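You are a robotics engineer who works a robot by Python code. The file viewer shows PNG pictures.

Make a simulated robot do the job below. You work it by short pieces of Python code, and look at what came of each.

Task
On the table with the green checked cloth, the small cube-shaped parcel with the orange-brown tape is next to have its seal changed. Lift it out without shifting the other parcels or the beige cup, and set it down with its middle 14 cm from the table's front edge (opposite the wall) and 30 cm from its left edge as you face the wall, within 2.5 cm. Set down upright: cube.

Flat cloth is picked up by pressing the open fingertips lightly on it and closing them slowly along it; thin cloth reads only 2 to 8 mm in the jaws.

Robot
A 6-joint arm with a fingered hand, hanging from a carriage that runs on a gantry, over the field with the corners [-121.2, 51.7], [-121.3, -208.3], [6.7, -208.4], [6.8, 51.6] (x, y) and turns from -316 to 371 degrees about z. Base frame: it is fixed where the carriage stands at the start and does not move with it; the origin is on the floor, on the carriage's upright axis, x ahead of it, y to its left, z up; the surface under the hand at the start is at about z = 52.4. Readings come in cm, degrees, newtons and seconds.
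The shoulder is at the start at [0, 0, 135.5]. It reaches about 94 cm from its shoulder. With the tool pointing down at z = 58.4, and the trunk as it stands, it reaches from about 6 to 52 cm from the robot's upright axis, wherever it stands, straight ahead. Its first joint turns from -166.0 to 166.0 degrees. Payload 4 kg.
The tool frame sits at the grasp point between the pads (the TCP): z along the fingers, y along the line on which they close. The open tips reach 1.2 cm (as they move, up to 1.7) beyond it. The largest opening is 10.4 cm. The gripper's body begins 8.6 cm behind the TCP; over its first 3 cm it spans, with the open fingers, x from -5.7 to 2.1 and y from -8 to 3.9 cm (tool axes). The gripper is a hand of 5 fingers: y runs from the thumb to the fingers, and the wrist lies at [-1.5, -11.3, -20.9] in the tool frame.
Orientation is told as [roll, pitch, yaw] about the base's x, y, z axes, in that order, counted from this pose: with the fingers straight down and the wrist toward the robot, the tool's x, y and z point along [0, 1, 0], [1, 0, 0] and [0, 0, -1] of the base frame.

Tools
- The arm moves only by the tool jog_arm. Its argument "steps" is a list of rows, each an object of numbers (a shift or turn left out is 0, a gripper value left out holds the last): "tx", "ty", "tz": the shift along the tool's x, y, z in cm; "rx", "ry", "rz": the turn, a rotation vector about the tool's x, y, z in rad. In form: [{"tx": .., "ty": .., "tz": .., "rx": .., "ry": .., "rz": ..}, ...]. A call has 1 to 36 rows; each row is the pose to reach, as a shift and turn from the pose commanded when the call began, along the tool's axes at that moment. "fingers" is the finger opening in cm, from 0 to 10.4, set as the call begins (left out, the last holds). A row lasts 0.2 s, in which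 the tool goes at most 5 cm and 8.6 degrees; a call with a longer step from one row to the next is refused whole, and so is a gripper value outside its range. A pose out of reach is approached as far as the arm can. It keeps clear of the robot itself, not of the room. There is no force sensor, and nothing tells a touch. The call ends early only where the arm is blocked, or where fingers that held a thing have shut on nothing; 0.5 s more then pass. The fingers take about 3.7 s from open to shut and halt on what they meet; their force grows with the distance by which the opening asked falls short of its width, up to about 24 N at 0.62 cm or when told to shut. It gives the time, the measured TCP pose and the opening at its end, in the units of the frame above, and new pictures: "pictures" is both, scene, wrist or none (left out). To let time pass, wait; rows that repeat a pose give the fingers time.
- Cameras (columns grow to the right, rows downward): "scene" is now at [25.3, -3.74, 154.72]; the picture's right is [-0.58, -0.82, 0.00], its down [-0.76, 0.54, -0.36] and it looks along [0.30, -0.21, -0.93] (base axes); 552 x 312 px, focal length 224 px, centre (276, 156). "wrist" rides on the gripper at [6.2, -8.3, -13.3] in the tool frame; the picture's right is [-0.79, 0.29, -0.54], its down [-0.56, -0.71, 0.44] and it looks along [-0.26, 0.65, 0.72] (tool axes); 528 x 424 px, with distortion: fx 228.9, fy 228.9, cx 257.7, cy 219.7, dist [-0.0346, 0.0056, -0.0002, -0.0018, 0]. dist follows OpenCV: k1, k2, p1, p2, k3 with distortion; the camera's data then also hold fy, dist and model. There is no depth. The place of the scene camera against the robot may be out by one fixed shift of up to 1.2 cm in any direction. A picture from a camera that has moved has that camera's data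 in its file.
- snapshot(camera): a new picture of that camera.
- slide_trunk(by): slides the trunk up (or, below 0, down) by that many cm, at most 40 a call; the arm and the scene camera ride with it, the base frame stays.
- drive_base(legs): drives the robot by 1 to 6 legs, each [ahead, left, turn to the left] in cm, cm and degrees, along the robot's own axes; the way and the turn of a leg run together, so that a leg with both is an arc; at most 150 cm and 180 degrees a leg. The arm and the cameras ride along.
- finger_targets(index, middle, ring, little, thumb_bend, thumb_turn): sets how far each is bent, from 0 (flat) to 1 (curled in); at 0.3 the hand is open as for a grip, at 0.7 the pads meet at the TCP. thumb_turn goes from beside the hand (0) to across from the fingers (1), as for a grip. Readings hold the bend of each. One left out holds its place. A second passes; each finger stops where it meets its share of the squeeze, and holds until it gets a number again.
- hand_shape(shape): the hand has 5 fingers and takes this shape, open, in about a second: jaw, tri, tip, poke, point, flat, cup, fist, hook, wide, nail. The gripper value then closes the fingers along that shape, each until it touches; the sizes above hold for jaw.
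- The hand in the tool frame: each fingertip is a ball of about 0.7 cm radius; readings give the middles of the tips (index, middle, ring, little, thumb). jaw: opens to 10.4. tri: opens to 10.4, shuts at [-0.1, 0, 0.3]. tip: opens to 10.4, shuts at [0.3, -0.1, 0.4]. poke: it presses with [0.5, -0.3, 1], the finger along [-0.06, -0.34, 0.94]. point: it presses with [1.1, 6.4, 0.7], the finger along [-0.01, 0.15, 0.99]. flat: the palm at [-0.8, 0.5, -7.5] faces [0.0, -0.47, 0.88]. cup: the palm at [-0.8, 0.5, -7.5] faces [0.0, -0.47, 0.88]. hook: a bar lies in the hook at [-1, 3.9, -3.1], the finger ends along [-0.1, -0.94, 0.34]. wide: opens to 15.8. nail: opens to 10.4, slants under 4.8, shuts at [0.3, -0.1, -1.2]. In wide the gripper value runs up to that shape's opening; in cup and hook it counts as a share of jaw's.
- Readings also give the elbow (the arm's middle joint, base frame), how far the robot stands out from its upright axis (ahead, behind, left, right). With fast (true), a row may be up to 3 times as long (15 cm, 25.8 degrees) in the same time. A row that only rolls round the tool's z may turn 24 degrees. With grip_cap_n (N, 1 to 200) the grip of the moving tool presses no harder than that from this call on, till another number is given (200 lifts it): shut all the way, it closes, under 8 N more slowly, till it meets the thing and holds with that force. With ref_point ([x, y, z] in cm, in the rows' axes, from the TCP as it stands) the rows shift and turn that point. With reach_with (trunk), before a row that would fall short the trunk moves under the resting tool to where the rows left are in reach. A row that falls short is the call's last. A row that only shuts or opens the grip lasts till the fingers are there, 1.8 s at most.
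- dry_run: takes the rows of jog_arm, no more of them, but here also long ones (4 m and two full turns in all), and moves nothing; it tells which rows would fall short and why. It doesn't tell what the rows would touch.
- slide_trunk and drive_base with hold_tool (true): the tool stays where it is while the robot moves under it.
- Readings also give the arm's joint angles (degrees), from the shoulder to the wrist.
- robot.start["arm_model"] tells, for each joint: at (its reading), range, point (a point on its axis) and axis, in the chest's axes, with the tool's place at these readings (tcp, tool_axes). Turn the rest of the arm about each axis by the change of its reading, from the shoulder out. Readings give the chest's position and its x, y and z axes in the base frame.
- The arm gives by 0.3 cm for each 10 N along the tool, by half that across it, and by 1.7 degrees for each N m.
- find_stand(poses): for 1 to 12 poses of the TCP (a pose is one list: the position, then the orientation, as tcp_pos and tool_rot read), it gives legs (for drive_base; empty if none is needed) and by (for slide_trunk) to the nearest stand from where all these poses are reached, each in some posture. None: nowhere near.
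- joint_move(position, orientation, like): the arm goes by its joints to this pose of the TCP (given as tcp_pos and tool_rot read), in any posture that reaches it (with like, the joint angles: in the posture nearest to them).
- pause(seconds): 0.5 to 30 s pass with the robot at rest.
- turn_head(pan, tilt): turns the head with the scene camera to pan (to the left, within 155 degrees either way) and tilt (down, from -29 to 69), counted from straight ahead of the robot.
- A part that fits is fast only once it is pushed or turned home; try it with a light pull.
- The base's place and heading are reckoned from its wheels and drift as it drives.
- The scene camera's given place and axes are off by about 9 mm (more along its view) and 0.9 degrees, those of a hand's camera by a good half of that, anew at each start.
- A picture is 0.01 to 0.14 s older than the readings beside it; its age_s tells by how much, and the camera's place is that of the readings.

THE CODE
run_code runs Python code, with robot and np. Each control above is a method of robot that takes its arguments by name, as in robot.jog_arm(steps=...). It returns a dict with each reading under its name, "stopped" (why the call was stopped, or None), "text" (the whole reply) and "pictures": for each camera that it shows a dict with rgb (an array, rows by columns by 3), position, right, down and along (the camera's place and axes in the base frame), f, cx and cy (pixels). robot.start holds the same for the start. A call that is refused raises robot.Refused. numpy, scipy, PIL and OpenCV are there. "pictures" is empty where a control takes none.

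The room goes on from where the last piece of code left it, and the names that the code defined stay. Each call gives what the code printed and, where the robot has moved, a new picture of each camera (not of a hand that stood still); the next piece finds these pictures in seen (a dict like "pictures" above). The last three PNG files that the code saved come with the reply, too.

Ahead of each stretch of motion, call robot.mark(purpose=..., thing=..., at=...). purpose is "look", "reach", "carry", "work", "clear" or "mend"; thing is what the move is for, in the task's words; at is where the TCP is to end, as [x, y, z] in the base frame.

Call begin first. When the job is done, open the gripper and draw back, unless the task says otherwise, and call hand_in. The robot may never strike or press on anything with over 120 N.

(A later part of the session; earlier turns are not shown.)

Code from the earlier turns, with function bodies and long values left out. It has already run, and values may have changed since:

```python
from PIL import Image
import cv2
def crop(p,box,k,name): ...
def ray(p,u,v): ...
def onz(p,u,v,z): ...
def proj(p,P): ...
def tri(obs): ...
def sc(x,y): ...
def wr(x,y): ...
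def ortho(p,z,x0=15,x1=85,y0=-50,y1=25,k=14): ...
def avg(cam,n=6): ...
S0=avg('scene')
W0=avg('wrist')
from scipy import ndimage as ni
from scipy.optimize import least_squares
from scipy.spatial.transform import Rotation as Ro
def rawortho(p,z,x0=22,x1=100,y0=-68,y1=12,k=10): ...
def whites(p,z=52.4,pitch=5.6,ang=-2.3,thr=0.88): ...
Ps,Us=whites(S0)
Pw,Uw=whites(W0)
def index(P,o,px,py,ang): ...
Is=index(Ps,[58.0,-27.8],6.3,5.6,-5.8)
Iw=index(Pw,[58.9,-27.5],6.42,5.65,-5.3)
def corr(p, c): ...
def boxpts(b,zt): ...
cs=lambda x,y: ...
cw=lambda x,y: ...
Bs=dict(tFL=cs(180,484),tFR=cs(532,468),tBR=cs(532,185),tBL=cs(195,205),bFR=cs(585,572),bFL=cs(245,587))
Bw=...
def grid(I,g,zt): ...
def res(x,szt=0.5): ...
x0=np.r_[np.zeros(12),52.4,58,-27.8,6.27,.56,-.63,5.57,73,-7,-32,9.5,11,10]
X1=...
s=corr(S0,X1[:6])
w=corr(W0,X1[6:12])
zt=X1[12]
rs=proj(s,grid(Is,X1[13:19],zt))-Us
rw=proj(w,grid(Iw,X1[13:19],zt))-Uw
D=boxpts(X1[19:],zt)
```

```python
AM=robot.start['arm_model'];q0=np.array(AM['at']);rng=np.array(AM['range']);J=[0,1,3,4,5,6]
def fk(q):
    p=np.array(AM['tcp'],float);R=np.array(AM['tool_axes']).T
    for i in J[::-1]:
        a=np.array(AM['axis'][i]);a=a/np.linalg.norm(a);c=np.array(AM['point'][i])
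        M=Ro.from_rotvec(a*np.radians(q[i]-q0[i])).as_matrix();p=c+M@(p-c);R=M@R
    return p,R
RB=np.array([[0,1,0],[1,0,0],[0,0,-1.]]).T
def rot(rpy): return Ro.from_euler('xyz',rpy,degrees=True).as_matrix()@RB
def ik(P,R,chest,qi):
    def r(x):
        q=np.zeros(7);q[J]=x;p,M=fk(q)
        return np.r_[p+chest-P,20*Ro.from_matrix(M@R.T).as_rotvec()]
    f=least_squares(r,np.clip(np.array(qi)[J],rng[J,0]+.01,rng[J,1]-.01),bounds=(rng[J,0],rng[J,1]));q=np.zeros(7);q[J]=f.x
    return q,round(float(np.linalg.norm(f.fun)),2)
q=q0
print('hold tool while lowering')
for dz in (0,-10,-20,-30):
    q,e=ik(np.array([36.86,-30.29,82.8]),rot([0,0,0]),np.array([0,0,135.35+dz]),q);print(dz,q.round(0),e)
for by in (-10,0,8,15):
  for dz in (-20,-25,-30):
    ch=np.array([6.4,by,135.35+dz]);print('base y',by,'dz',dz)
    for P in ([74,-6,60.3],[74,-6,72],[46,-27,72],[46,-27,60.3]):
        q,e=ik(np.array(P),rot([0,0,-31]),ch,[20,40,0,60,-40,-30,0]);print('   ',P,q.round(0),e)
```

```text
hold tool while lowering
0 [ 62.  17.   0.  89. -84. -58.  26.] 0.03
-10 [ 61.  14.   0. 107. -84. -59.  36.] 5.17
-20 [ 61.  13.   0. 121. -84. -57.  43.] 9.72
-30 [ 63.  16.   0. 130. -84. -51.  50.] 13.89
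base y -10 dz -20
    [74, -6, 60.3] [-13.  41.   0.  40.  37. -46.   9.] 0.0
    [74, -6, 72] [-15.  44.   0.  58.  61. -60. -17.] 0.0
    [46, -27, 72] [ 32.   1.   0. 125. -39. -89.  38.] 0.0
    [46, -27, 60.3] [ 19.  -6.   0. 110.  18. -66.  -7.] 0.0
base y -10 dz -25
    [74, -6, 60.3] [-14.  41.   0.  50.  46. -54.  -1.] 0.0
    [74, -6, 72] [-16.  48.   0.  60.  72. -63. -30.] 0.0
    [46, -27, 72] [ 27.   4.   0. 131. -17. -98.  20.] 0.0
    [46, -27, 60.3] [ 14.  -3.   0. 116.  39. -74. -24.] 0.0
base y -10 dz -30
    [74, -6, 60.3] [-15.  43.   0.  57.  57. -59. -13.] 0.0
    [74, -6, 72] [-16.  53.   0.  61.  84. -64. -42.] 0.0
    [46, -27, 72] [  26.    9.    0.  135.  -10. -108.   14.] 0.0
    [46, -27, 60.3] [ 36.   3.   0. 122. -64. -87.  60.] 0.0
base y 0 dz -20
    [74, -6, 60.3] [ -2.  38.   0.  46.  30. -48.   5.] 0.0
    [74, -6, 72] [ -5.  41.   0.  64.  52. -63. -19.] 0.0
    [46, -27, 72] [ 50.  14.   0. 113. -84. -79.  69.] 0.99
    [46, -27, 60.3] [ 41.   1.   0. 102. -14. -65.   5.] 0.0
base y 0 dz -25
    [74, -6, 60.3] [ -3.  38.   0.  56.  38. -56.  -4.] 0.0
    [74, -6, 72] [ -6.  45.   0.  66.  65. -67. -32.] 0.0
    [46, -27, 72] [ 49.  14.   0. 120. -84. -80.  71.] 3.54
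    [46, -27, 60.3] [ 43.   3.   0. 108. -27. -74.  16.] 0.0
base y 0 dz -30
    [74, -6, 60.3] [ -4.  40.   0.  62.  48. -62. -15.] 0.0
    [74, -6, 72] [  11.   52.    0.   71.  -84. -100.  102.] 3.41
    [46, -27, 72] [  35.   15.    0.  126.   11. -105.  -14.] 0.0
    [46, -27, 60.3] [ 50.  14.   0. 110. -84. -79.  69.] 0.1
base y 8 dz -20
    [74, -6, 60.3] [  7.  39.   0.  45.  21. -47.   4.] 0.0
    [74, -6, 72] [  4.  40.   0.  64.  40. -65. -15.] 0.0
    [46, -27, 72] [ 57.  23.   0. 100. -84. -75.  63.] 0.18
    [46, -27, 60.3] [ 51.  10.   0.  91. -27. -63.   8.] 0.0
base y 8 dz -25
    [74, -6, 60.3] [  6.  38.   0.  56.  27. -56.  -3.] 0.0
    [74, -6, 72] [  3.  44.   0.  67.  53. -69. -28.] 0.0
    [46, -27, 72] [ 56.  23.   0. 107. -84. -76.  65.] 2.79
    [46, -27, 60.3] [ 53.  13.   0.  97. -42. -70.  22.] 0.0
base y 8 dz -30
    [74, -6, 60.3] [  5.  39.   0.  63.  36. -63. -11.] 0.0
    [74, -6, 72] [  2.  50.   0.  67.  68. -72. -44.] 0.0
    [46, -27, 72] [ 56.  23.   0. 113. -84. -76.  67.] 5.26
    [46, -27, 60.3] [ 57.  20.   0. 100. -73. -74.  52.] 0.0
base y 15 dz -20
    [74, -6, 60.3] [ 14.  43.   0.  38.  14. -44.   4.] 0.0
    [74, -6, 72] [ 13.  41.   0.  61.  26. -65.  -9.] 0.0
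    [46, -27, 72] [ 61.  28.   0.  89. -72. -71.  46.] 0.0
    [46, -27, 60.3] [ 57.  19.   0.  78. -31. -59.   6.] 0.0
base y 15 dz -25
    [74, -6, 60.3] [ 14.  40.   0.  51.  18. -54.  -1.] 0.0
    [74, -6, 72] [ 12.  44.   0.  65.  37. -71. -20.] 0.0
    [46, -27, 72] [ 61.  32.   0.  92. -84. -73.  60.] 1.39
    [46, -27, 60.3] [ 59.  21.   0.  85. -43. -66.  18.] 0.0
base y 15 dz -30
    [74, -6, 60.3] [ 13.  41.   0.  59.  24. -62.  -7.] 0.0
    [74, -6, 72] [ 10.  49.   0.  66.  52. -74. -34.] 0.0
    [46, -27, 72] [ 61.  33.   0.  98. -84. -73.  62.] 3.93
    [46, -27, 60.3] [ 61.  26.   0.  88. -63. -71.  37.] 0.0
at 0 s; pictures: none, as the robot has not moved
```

```python
def smin(q):
    p,R=fk(q);C=[]
    for i in J:
        d=q.copy();d[i]+=.1;p2,R2=fk(d);C.append(np.r_[p2-p,25*Ro.from_matrix(R2@R.T).as_rotvec()]/np.radians(.1))
    return np.linalg.det(np.array(C))/1e8
def follow(wps,ch,q,n=8):
    Q=[];E=[]
    for a,b in zip(wps[:-1],wps[1:]):
        for t in np.linspace(0,1,n+1)[1:]:
            v=np.array(a)*(1-t)+np.array(b)*t;q,e=ik(v[:3],rot([0,0,v[3]]),ch,q);Q.append(q);E.append(e)
    Q=np.array(Q);return Q,max(E),[smin(x) for x in Q]
print(smin(q0))
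for by in (0,8,16,22):
    ch=np.array([6.4,by,135.35])
    Q,e,d=follow([[43.2,-30.3+by,82.8,0],[74,-6,84,-31]],ch,q0,16)
    print('by',by,'reach',e,'j5',Q[::2,4].round(0),'det',np.round([min(d),max(d)],2))
    for dz in(-16,-19):
      for yw in (-15,-31,-50):
        ch2=ch+[0,0,dz]
        Q2,e,d=follow([[74,-6,84+dz,-31],[74,-6,60,-31],[74,-6,68,-31],[46,-27,68,yw],[46,-27,60,yw]],ch2,Q[-1],6)
        print('     dz',dz,'yaw',yw,'err',e,'elbow min',Q2[:,3].min().round(),'j5',Q2[5::2,4].round(0),'det',np.round([min(d),max(d)],2))
```

```text
-3.2427110515106903
by 0 reach 0.0 j5 [-79. -66. -49. -27.  -3.  16.  28.  34.] det [-4.   -2.27]
     dz -16 yaw -15 err 0.0 elbow min 31.0 j5 [ 24.  28.  31.  35.  27. -12. -65. -53. -45. -38.] det [-4.   -1.81]
     dz -16 yaw -31 err 0.0 elbow min 31.0 j5 [ 24.  28.  31.  35.  38.  24. -22. -15. -12. -10.] det [-4.   -1.33]
     dz -16 yaw -50 err 0.0 elbow min 31.0 j5 [24. 28. 31. 35. 48. 55. 52. 40. 32. 27.] det [-4.   -1.64]
     dz -19 yaw -15 err 0.0 elbow min 43.0 j5 [ 28.  32.  36.  41.  35. -19. -81. -66. -55. -46.] det [-4.   -1.17]
     dz -19 yaw -31 err 0.0 elbow min 43.0 j5 [ 28.  32.  36.  41.  46.  36. -38. -23. -16. -12.] det [-4.  -0.8]
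     dz -19 yaw -50 err 0.0 elbow min 43.0 j5 [28. 32. 36. 41. 57. 69. 71. 53. 41. 33.] det [-4.   -1.35]
by 8 reach 0.0 j5 [-79. -67. -51. -33. -13.   4.  16.  23.] det [-3.89 -2.59]
     dz -16 yaw -15 err 0.0 elbow min 28.0 j5 [ 17.  20.  23.  26.  10. -29. -65. -56. -49. -43.] det [-3.89 -2.25]
     dz -16 yaw -31 err 0.0 elbow min 28.0 j5 [ 17.  20.  23.  26.  21.  -1. -37. -29. -24. -21.] det [-3.89 -2.06]
     dz -16 yaw -50 err 0.0 elbow min 28.0 j5 [17. 20. 23. 26. 33. 33. 23. 18. 14. 12.] det [-3.89 -1.86]
     dz -19 yaw -15 err 0.0 elbow min 41.0 j5 [ 20.  23.  26.  30.  13. -39. -76. -66. -57. -50.] det [-3.89 -1.95]
     dz -19 yaw -31 err 0.0 elbow min 41.0 j5 [ 20.  23.  26.  30.  26.  -1. -51. -38. -30. -25.] det [-3.89 -1.46]
     dz -19 yaw -50 err 0.0 elbow min 41.0 j5 [20. 23. 26. 30. 40. 44. 35. 24. 18. 15.] det [-3.89 -1.32]
by 16 reach 0.0 j5 [-79. -67. -53. -37. -21.  -6.   5.  13.] det [-3.79 -2.94]
     dz -16 yaw -15 err 0.61 elbow min 12.0 j5 [ 10.  12.  13.  15.  -4. -35. -60. -53. -47. -42.] det [-4.2 -0. ]
     dz -16 yaw -31 err 0.61 elbow min 12.0 j5 [ 10.  12.  13.  15.   6. -15. -39. -33. -29. -25.] det [-4.1 -0. ]
     dz -16 yaw -50 err 0.61 elbow min 12.0 j5 [10. 12. 13. 15. 17. 14.  3.  2.  2.  2.] det [-3.95 -0.  ]
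     dz -19 yaw -15 err 0.0 elbow min 30.0 j5 [ 12.  14.  16.  18.  -5. -43. -68. -61. -54. -48.] det [-4.16 -2.5 ]
     dz -19 yaw -31 err 0.0 elbow min 30.0 j5 [ 12.  14.  16.  18.   7. -20. -49. -40. -34. -29.] det [-3.79 -2.38]
     dz -19 yaw -50 err 0.0 elbow min 30.0 j5 [12. 14. 16. 18. 21. 18.  4.  3.  3.  2.] det [-3.67 -1.83]
by 22 reach 0.0 j5 [-79. -67. -53. -39. -24. -11.  -1.   6.] det [-3.75 -2.99]
     dz -16 yaw -15 err 2.05 elbow min 12.0 j5 [  6.   6.   7.   8. -10. -35. -53. -48. -43. -38.] det [-4.21 -0.  ]
     dz -16 yaw -31 err 2.05 elbow min 12.0 j5 [  6.   6.   7.   8.  -2. -20. -37. -32. -29. -25.] det [-4.15 -0.  ]
     dz -16 yaw -50 err 2.05 elbow min 12.0 j5 [ 6.  6.  7.  8.  8.  3. -5. -4. -4. -3.] det [-4.19 -0.  ]
     dz -19 yaw -15 err 0.69 elbow min 12.0 j5 [  6.   7.   9.  10. -12. -41. -60. -54. -48. -43.] det [-4.23 -0.  ]
     dz -19 yaw -31 err 0.69 elbow min 12.0 j5 [  6.   7.   9.  10.  -2. -24. -44. -38. -33. -29.] det [-4.14 -0.  ]
     dz -19 yaw -50 err 0.69 elbow min 12.0 j5 [ 6.  7.  9. 10. 10.  4. -6. -5. -4. -4.] det [-3.97 -0.  ]
at 0 s; pictures: none, as the robot has not moved
```

```python
last=None
def show(r):
    global last;last=r
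    print({k:r.get(k) for k in('stopped','t','tcp_pos','tool_rot','grip_width','bend','fingertips','joint angles','robot x, y, heading','chest position')})
def rows(P,R,path):
    out=[]
    for p,M in path:
        t=R.T@(p-P);v=Ro.from_matrix(R.T@M).as_rotvec()
        out.append(dict(zip(('tx','ty','tz','rx','ry','rz'),map(float,np.r_[t,v]))))
    return out
def line(r,P1,rpy,n):
    P=np.array(r['tcp_pos']);R=rot(r['tool_rot']);v=Ro.from_matrix(R.T@rot(rpy)).as_rotvec()
    T=np.linspace(0,1,n+1)[1:];T=T*T*(3-2*T)
    return rows(P,R,[(P+(np.array(P1)-P)*t,R@Ro.from_rotvec(v*t).as_matrix()) for t in T])
robot.mark(purpose='reach',thing='small cube-shaped parcel with the orange-brown tape',at=[74,-6,60.3])
r=robot.drive_base(legs=[[6.2,8,0]]);show(r)
S1=avg('scene',4);W1=avg('wrist',4);r1=r
if r['stopped'] is None:
    r=robot.hand_shape(shape='wide');show(r)
    st=line(r,[73.6,-5.8,87],[0,0,-31],18)
    d=robot.dry_run(steps=st);print(d['text'])
```

```text
{'stopped': None, 't': 1.4, 'tcp_pos': [43.01, -22.49, 82.9], 'tool_rot': [-0.1, 0.0, -0.2], 'grip_width': 10.38, 'bend': [0.3, 0.3, 0.3, 0.3, 0.3, 0.98], 'fingertips': [[1.09, 5.78, 0.3], [-1.06, 5.93, 0.41], [-3.07, 5.94, -0.01], [-5.47, 5.5, -1.78], [-0.05, -5.92, 0.21]], 'joint angles': [62.2, 16.8, 0.0, 88.7, -83.6, -57.7, 25.9], 'robot x, y, heading': [5.86, 7.9, -0.4], 'chest position': [6.18, 7.92, 135.42]}
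{'stopped': None, 't': 2.2, 'tcp_pos': [43.02, -22.46, 82.91], 'tool_rot': [-0.1, 0.0, -0.2], 'grip_width': 15.66, 'bend': [0.12, 0.15, 0.12, 0.0, 0.0, 0.96], 'fingertips': [[1.43, 8.29, -1.57], [-0.96, 8.42, -1.52], [-3.37, 8.43, -1.86], [-6.03, 7.62, -3.6], [0.02, -8.4, -1.41]], 'joint angles': [62.2, 16.8, 0.0, 88.7, -83.7, -57.7, 25.9], 'robot x, y, heading': [5.88, 7.94, -0.4], 'chest position': [6.2, 7.95, 135.42]}
every row is in reach
fingertips at the last pose, as now bent (base frame): [[81.4, -9.0, 88.5], [80.2, -11.0, 88.4], [78.9, -13.1, 88.7], [76.9, -14.9, 90.6], [66.3, -1.5, 88.3]]
at 2 s; pictures: scene, wrist
```

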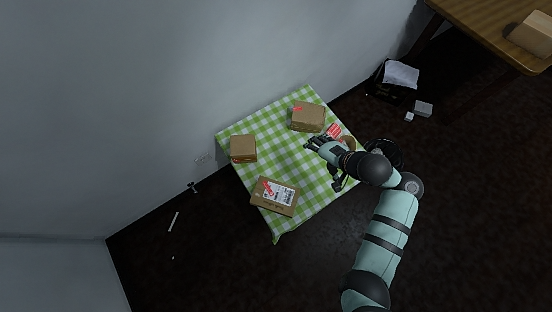

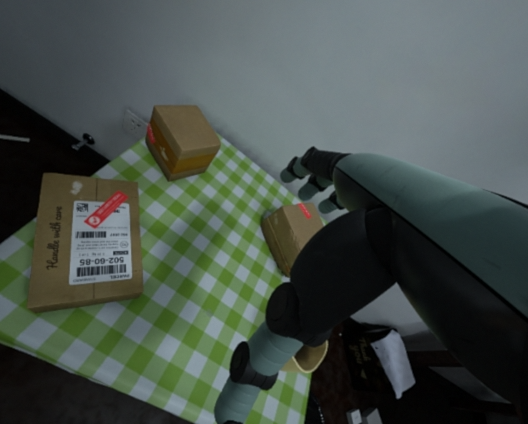

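```python
r=robot.jog_arm(steps=st);show(r);r2=r
S2=avg('scene',4);W2=avg('wrist',4)
def overlay(p,D,name,box=None,k=3,extra=None):
    box=box or (0,0,p['rgb'].shape[1],p['rgb'].shape[0])
    im=Image.fromarray(p['rgb']).crop(box);im=np.array(im.resize((im.width*k,im.height*k),Image.BICUBIC))
    for n,P in D.items():
        u=(proj(p,P)[0]-box[:2]+.5)*k-.5;u=tuple(int(round(x)) for x in u)
        cv2.circle(im,u,3,(0,255,255),-1);cv2.putText(im,n,(u[0]+5,u[1]-5),0,.5,(0,255,255))
    Image.fromarray(im).save(name)
overlay(corr(W2,X1[6:12]),D,'a.png');ortho(corr(S2,X1[:6]),zt,22,100,-68,12,13).save('b.png')
```

```text
{'stopped': None, 't': 6.2, 'tcp_pos': [73.49, -5.91, 87.12], 'tool_rot': [0.1, 0.3, -31.0], 'grip_width': 15.8, 'bend': [0.12, 0.14, 0.11, 0.0, 0.0, 0.96], 'fingertips': [[1.41, 8.53, -1.71], [-0.97, 8.59, -1.59], [-3.43, 8.54, -1.87], [-6.0, 7.84, -4.05], [-0.02, -8.5, -1.42]], 'joint angles': [5.2, 37.6, 0.0, 59.2, 30.1, -59.2, -5.5], 'robot x, y, heading': [5.88, 7.94, -0.4], 'chest position': [6.2, 7.95, 135.42]}
at 6 s; pictures: scene, wrist, a.png, b.png
```

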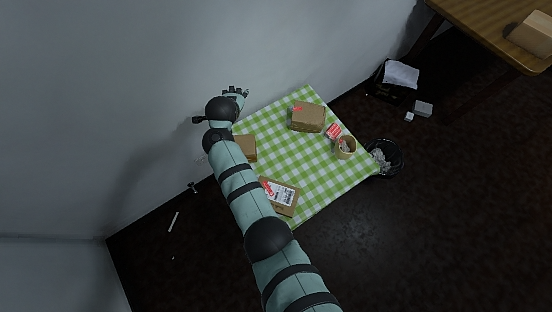

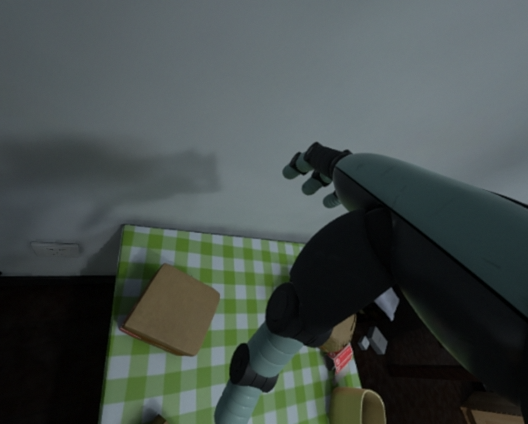

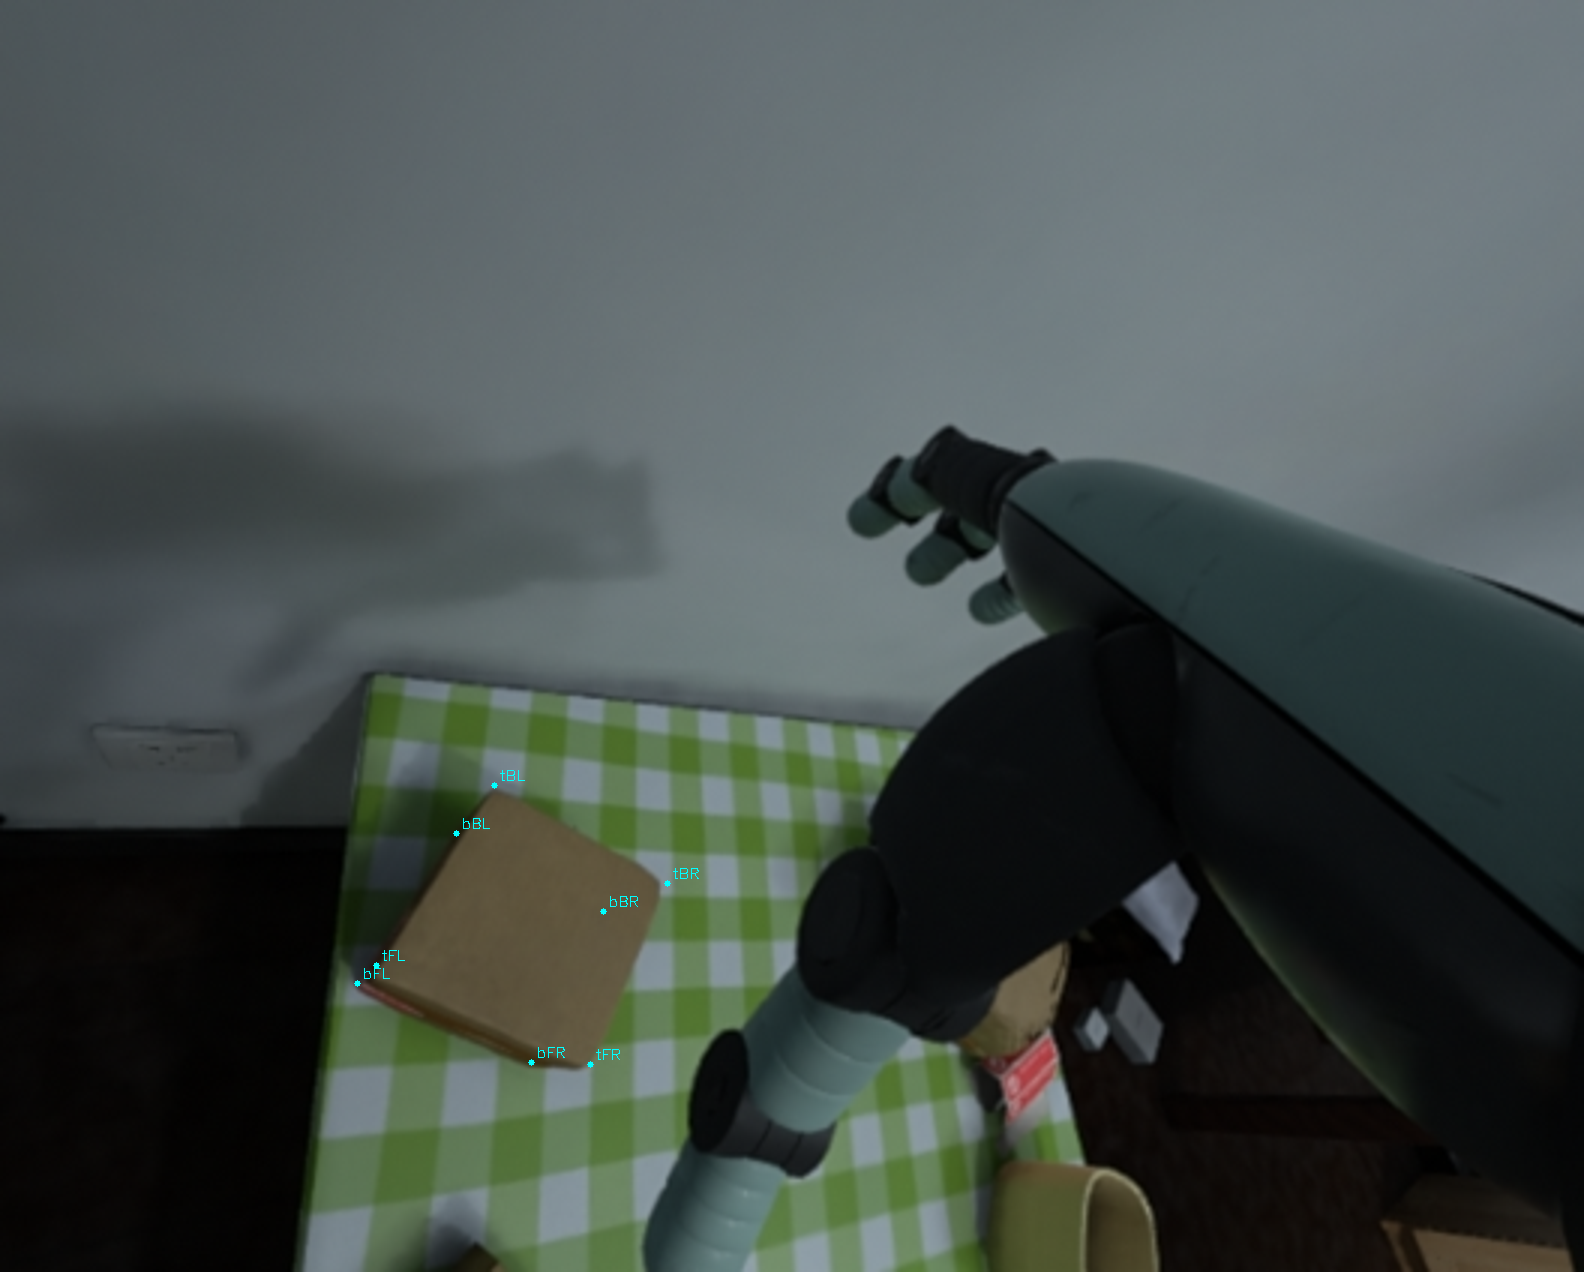

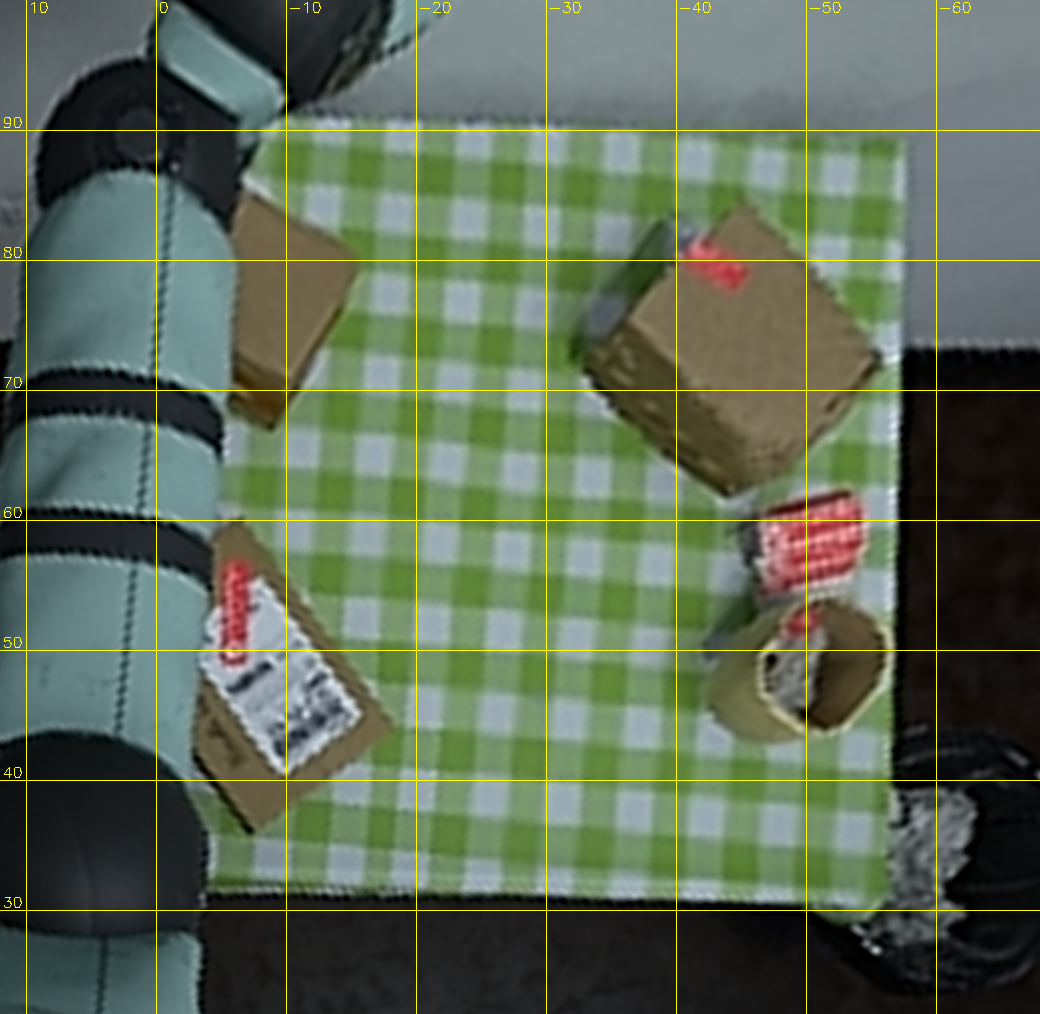

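```python
r=robot.slide_trunk(by=-19);show(r);r3=r
S3=avg('scene',4);W3=avg('wrist',4)
overlay(corr(W3,X1[6:12]),D,'a.png');ortho(corr(S3,X1[:6]),zt,22,100,-68,12,13).save('b.png')
```

```text
{'stopped': None, 't': 8.9, 'tcp_pos': [73.4, -5.79, 68.15], 'tool_rot': [0.1, 0.2, -30.8], 'grip_width': 15.8, 'bend': [0.12, 0.14, 0.11, 0.0, 0.0, 0.96], 'fingertips': [[1.41, 8.53, -1.71], [-0.97, 8.59, -1.59], [-3.43, 8.54, -1.87], [-6.0, 7.84, -4.05], [-0.02, -8.5, -1.42]], 'joint angles': [5.2, 37.5, 0.0, 59.5, 30.3, -59.4, -5.7], 'robot x, y, heading': [5.88, 7.94, -0.4], 'chest position': [6.05, 8.05, 116.45]}
at 9 s; pictures: scene, wrist, a.png, b.png
```

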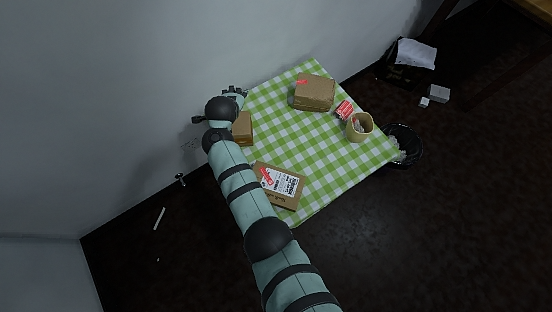

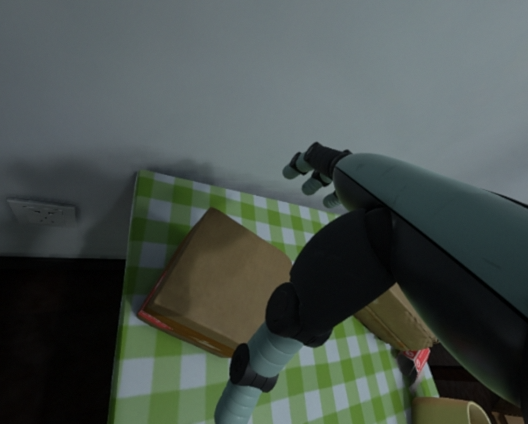

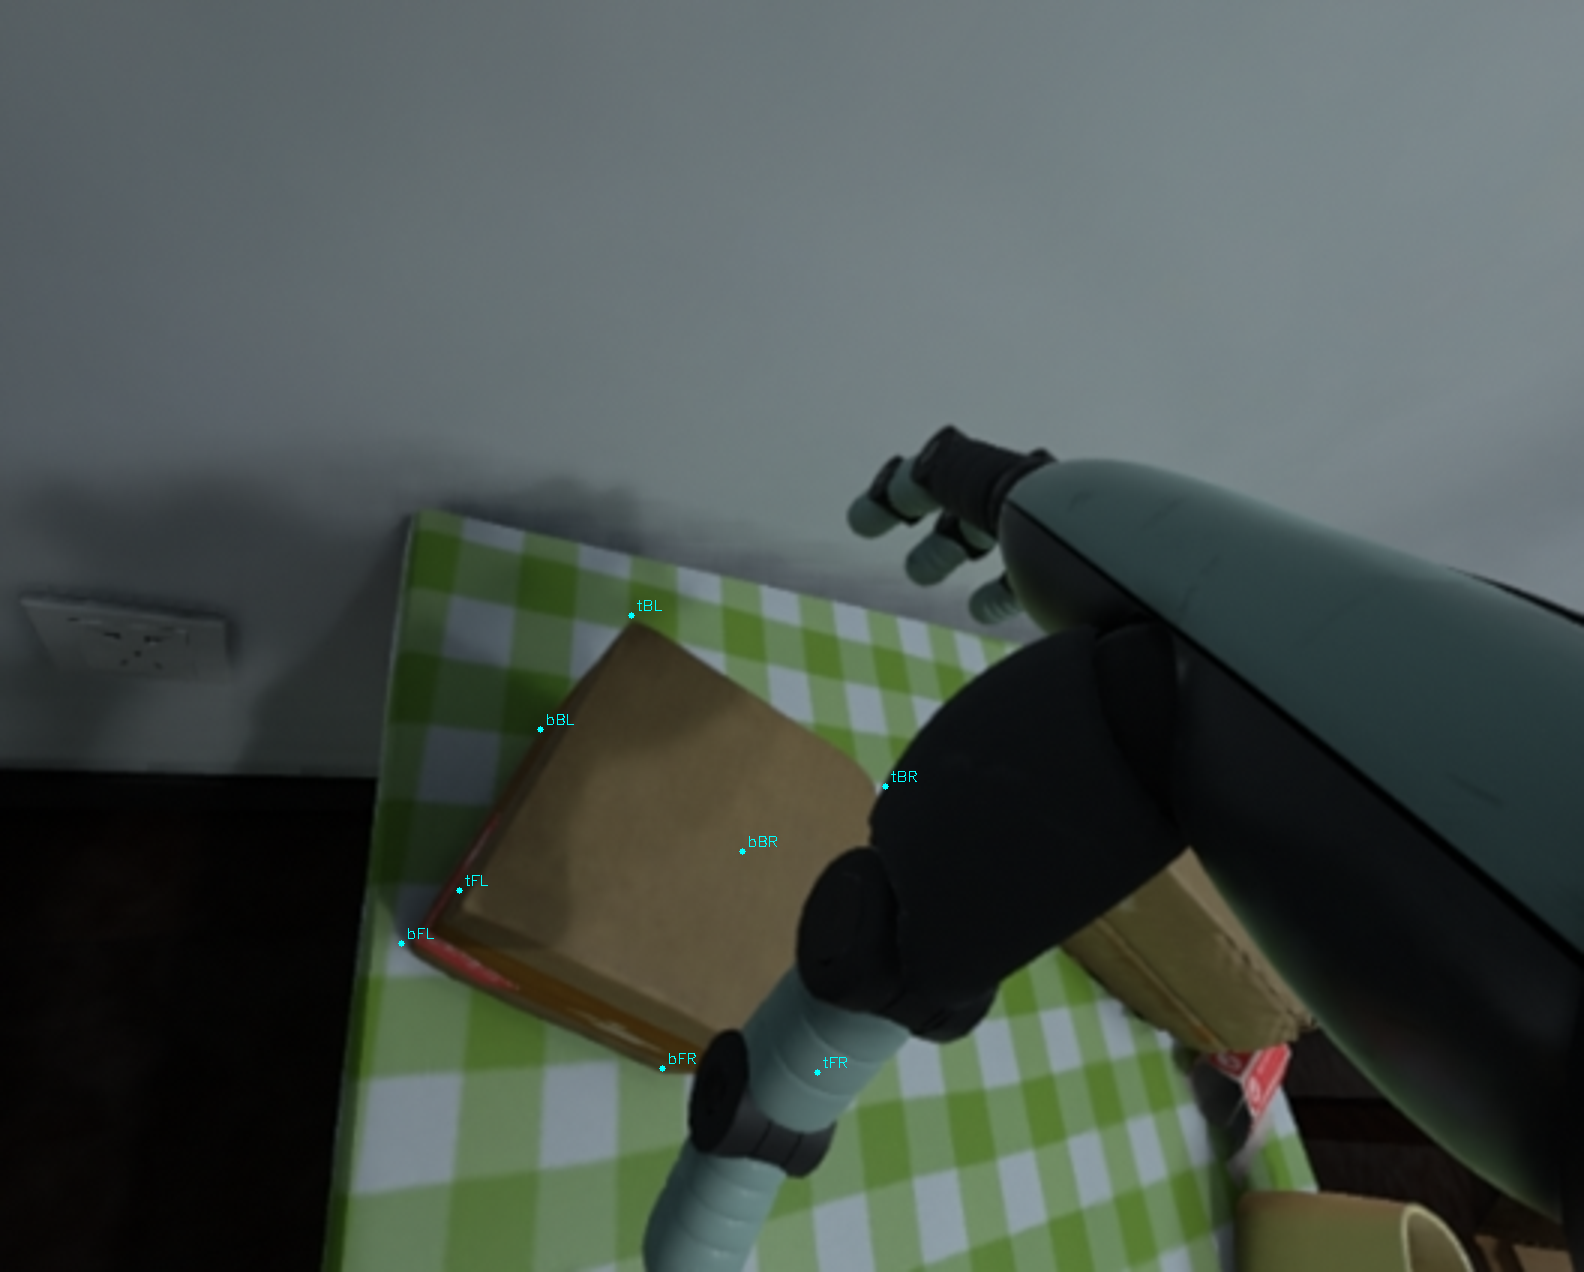

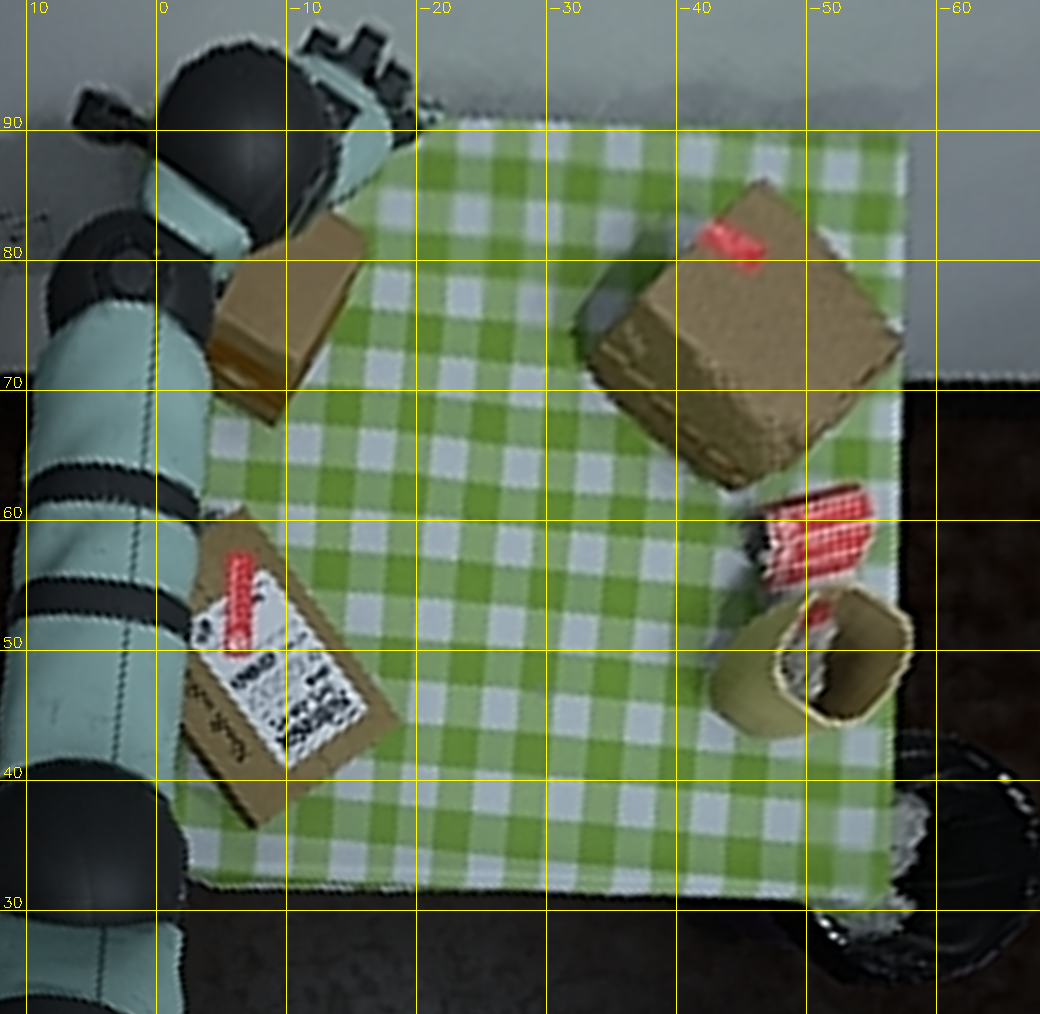

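```python
Rt=rot(robot.start['tool_rot']);Pt=np.array(robot.start['tcp_pos'])
w=corr(W0,X1[6:12])
for n,(u,v),xx in [('tip',(712,1060),0),('j1 side',(728,995),.9),('j2 side',(843,895),1.1),('idx tip',(815,615),1.1),('idx j1',(822,590),1.9),('idx j2',(875,560),2.1)]:
    o,d=ray(w,u/3,v/3);o=Rt.T@(o-Pt);d=Rt.T@d;print(n,o+d*(xx-o[0])/d[0])
print('tips W0',proj(w,Pt+np.array(robot.start['fingertips'])@Rt.T)*3+1)
print('tips W3',proj(corr(W3,X1[6:12]),np.array(r3['tcp_pos'])+np.array(r3['fingertips'])@rot(r3['tool_rot']).T)*3+1)
# joint fit with free pattern points
views=[('s',S0),('s',S1),('s',S3),('w',W0),('w',W1),('w',W2),('w',W3)]
g=X1[13:19];G=np.array([[g[2],g[3]],[g[4],g[5]]]);OB=[]
for t,p in views:
    P,U=whites(corr(p,X1[:6] if t=='s' else X1[6:12]),z=zt,pitch=5.9,ang=-5.4,thr=.9)
    I=np.linalg.solve(G,(P[:,:2]-g[:2]).T).T;ok=(np.abs(I-I.round()).max(1)<.2)&(P[:,0]>35)&(P[:,0]<87)&(P[:,1]<-1.5)&(P[:,1]>-53)
    OB.append((I[ok].round(),U[ok]));print(t,ok.sum(),(P[ok]-grid(I[ok].round(),g,zt)).mean(0))
t3=lambda x,y:((x+.5)/3-.5,(y+.5)/3-.5)
BO={0:Bs,3:Bw,5:dict(tBL=t3(496,790),tBR=t3(665,880),tFR=t3(585,1069),tFL=t3(372,975)),6:dict(tBL=t3(635,620),tFL=t3(460,908),bFL=t3(408,948),bFR=t3(665,1075))}
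def res2(x):
    a,b,z,g,bx=x[:6],x[6:12],x[12],x[13:19],x[19:25];D=boxpts(bx,z);r=[]
    for i,(t,p) in enumerate(views):
        e=x[25+6*i:31+6*i];c=corr(corr(p,a if t=='s' else b),e);I,U=OB[i]
        r+=[(proj(c,grid(I,g,z))-U).ravel()/(.4 if t=='s' else .7),e/[.12,.12,.12,.15,.15,.15]]
        r+=[(proj(c,D[k])[0]-u)/.8 for k,u in BO.get(i,{}).items()]
    r+=[a/[.7,.7,.9,.55,.55,.55],b/[.3,.3,.4,.3,.3,.3],[(z-52.4)/.6]]
    return np.concatenate(r)
f=least_squares(res2,np.r_[X1,np.zeros(42)],loss='soft_l1');X2=f.x;print(f.cost,X2[:12],X2[12:25])
ortho(corr(corr(W1,X2[6:12]),X2[49:55]),X2[12],22,100,-68,12,13).save('a.png');ortho(corr(corr(S1,X2[:6]),X2[31:37]),X2[12],22,100,-68,12,13).save('b.png');ortho(corr(corr(W0,X2[6:12]),X2[43:49]),X2[12],22,100,-68,12,13).save('c.png')
```

```text
tip [ 0.   -6.2  -0.93]
j1 side [ 0.9  -5.55 -2.56]
j2 side [ 1.1  -4.46 -5.42]
idx tip [ 1.1   4.68 -0.71]
idx j1 [ 1.9   3.58 -2.56]
idx j2 [ 2.1   2.3  -5.18]
tips W0 [[ 805.88  607.49]
 [ 860.11  646.49]
 [ 918.09  676.7 ]
 [1016.28  707.33]
 [ 692.24 1046.64]]
tips W3 [[ 863.3   508.5 ]
 [ 920.14  557.19]
 [ 983.84  600.13]
 [1099.    629.93]
 [ 681.71 1238.28]]
s 39 [0.   0.02 0.  ]
s 34 [-0.03  0.08  0.  ]
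s 38 [ 0.28 -0.13  0.  ]
w 34 [-0.  0.  0.]
w 33 [-0.03 -0.04  0.  ]
w 17 [0.03 0.17 0.  ]
w 8 [0.05 0.15 0.  ]
73.72144809821889 [-0.12  0.31  0.18  0.11 -0.11 -0.76 -0.14 -0.09  0.02 -0.53 -0.2  -0.19] [ 52.76  57.94 -27.48   6.27   0.5   -0.56   5.56  73.81  -6.71 -30.12   9.87  10.83  10.49]
at 9 s; pictures: a.png, b.png, c.png
```

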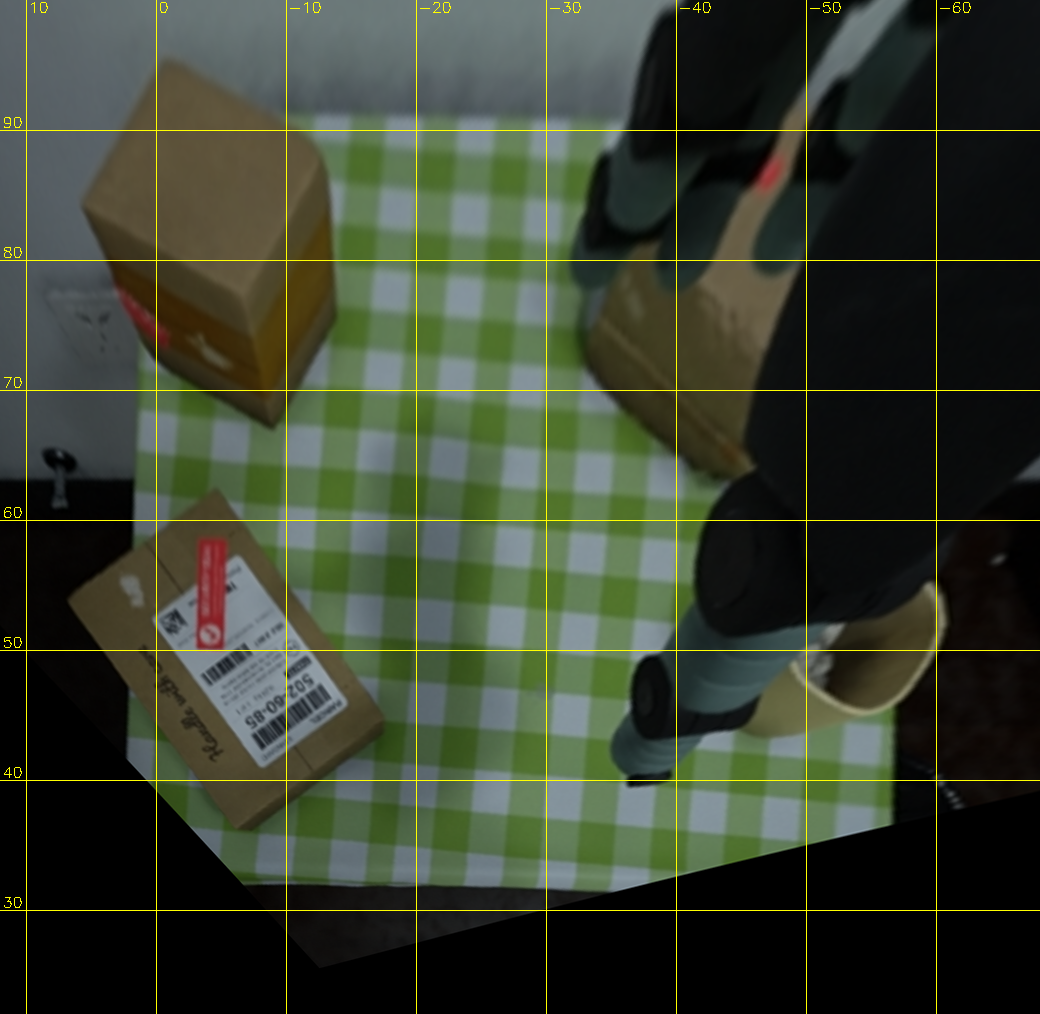

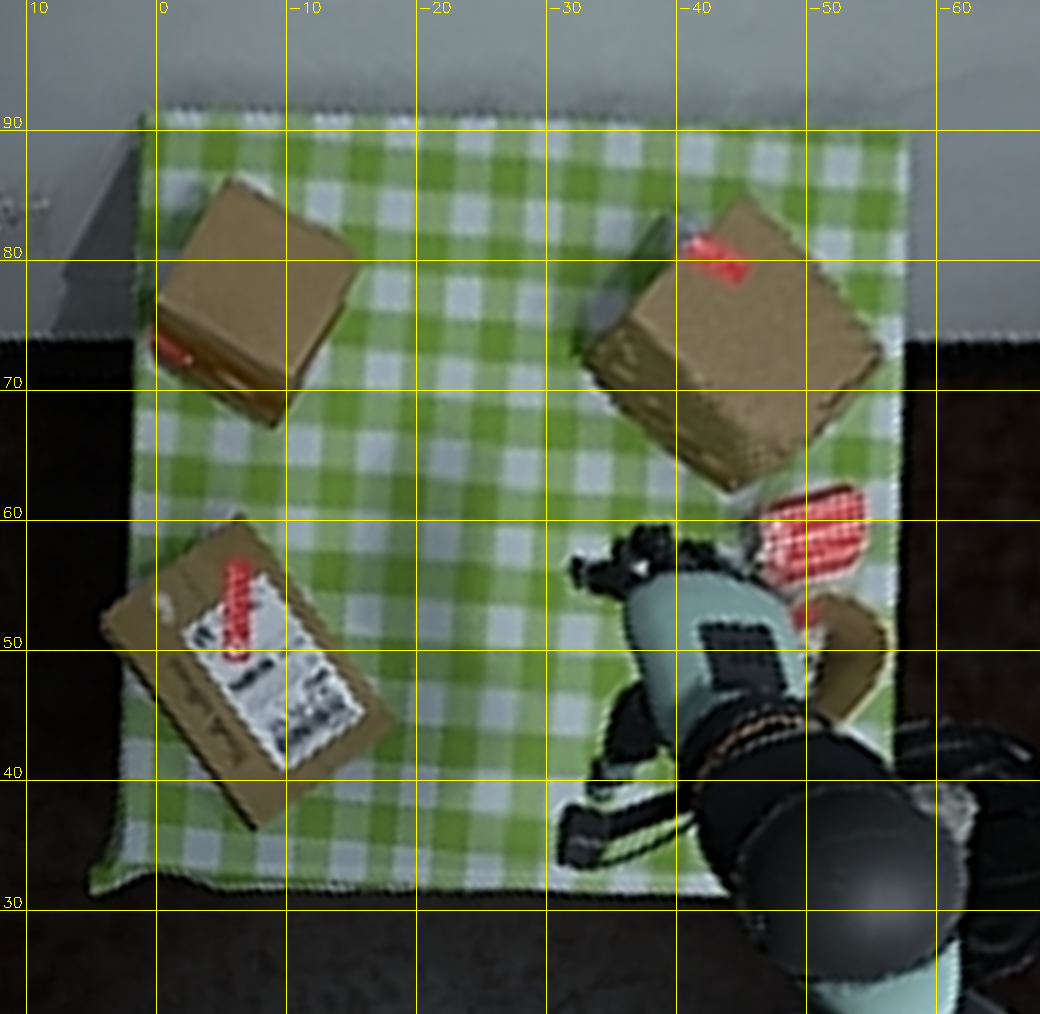

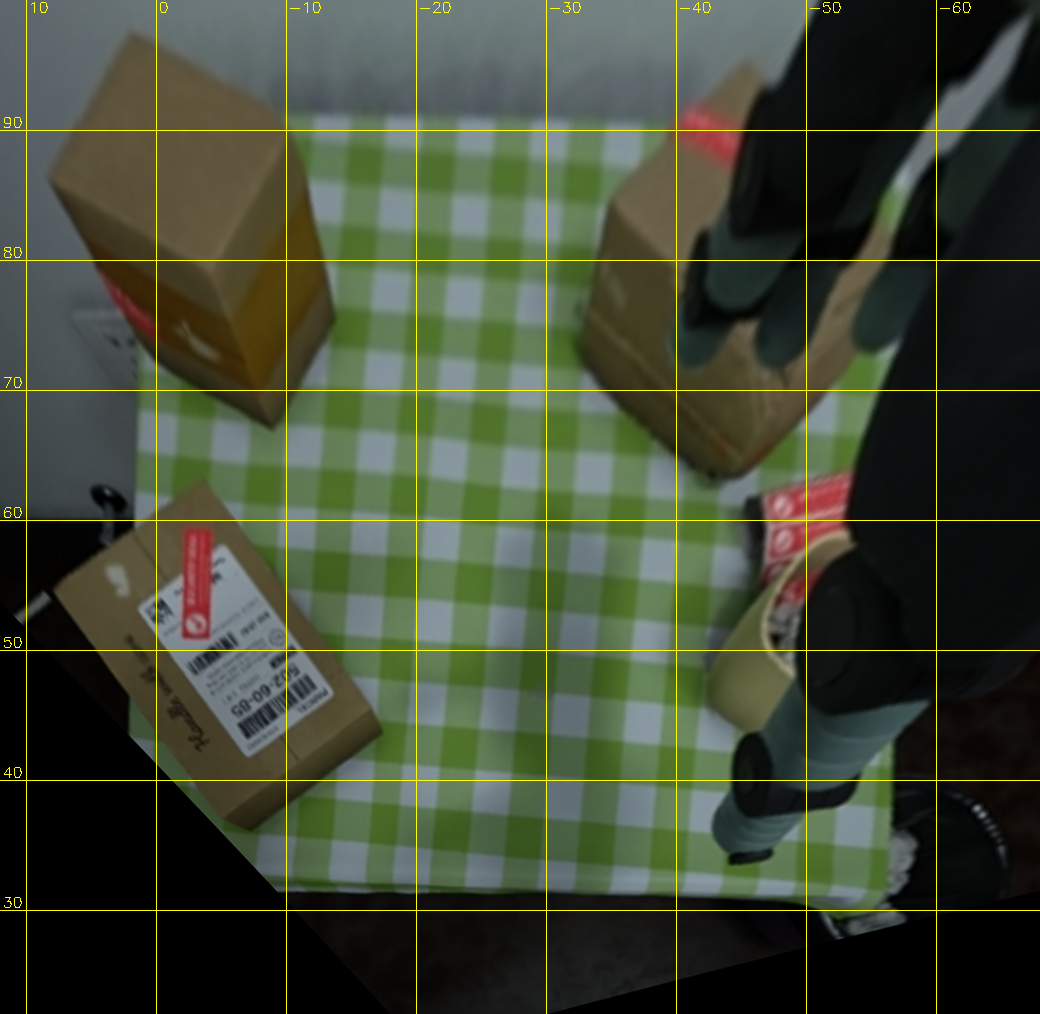

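```python
robot.mark(purpose='reach',thing='small cube-shaped parcel with the orange-brown tape',at=[73.3,-5.8,60.5])
st=line(r3,[73.3,-5.8,60.5],[0,0,-30.3],8)
d=robot.dry_run(steps=st);print(d['text'])
if 'every row is in reach' in d['text']:
    r=robot.jog_arm(steps=st,fingers=14,pictures='wrist');show(r);r4=r;W4=r['pictures']['wrist']
    D=boxpts(X2[19:25],X2[12]);overlay(corr(W4,X2[6:12]),D,'a.png')
    if r['stopped'] is None and abs(r['tcp_pos'][2]-60.5)<.5:
        r=robot.jog_arm(steps=[{}],fingers=0,grip_cap_n=18,pictures='wrist');show(r);r5=r;W5=r['pictures']['wrist'];print(r['text'])
        overlay(corr(W5,X2[6:12]),D,'b.png')
```

```text
every row is in reach
fingertips at the last pose, as now bent (base frame): [[81.4, -8.9, 62.1], [80.3, -11.1, 62.0], [78.9, -13.1, 62.3], [77.0, -15.0, 64.4], [66.0, -1.5, 61.7]]
{'stopped': None, 't': 10.9, 'tcp_pos': [73.36, -5.9, 60.34], 'tool_rot': [0.0, -0.2, -30.3], 'grip_width': 14.01, 'bend': [0.19, 0.2, 0.18, 0.06, 0.0, 0.96], 'fingertips': [[1.3, 7.75, -0.94], [-0.98, 7.64, -0.81], [-3.25, 7.68, -1.16], [-5.83, 7.06, -3.05], [-0.02, -7.75, -0.92]], 'joint angles': [6.5, 38.3, 0.0, 43.8, 20.4, -45.6, 4.5], 'robot x, y, heading': [5.88, 7.94, -0.4], 'chest position': [6.04, 8.04, 116.45]}
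{'stopped': None, 't': 13.0, 'tcp_pos': [73.56, -5.89, 60.66], 'tool_rot': [-0.4, -0.7, -30.3], 'grip_width': 11.43, 'bend': [0.3, 0.32, 0.3, 0.25, 0.38, 0.97], 'fingertips': [[1.11, 6.16, -0.09], [-1.01, 5.61, 0.39], [-3.17, 6.01, -0.06], [-5.48, 5.88, -1.97], [0.12, -5.71, -0.01]], 'joint angles': [6.3, 38.4, 0.0, 44.0, 20.9, -45.4, 4.0], 'robot x, y, heading': [5.88, 7.94, -0.4], 'chest position': [6.32, 7.9, 116.49]}
t: 13.0
tcp_pos: [73.56, -5.89, 60.66]
tool_rot: [-0.4, -0.7, -30.3]
grip_width: 11.43
shape: wide
bend: [0.3, 0.32, 0.3, 0.25, 0.38, 0.97]
fingertips: [[1.11, 6.16, -0.09], [-1.01, 5.61, 0.39], [-3.17, 6.01, -0.06], [-5.48, 5.88, -1.97], [0.12, -5.71, -0.01]]
joint angles: [6.3, 38.4, 0.0, 44.0, 20.9, -45.4, 4.0]
elbow: [32.09, 5.03, 89.53]
joints allow a turn about the tool's z of: [20.0, -50.0]
trunk travel left (down, up): [-11.5, 48.3]
robot x, y, heading: [5.88, 7.94, -0.4]
stands out: [74.7, 9.4, 9.4, 22.4]
chest position: [6.32, 7.9, 116.49]
chest axes: [[1.0, -0.0024, 0.0006], [0.0024, 1.0, -0.0001], [-0.0006, 0.0001, 1.0]]
head pan, tilt: [-35.1, 68.8]
at 13 s; pictures: scene, wrist, a.png, b.png
```

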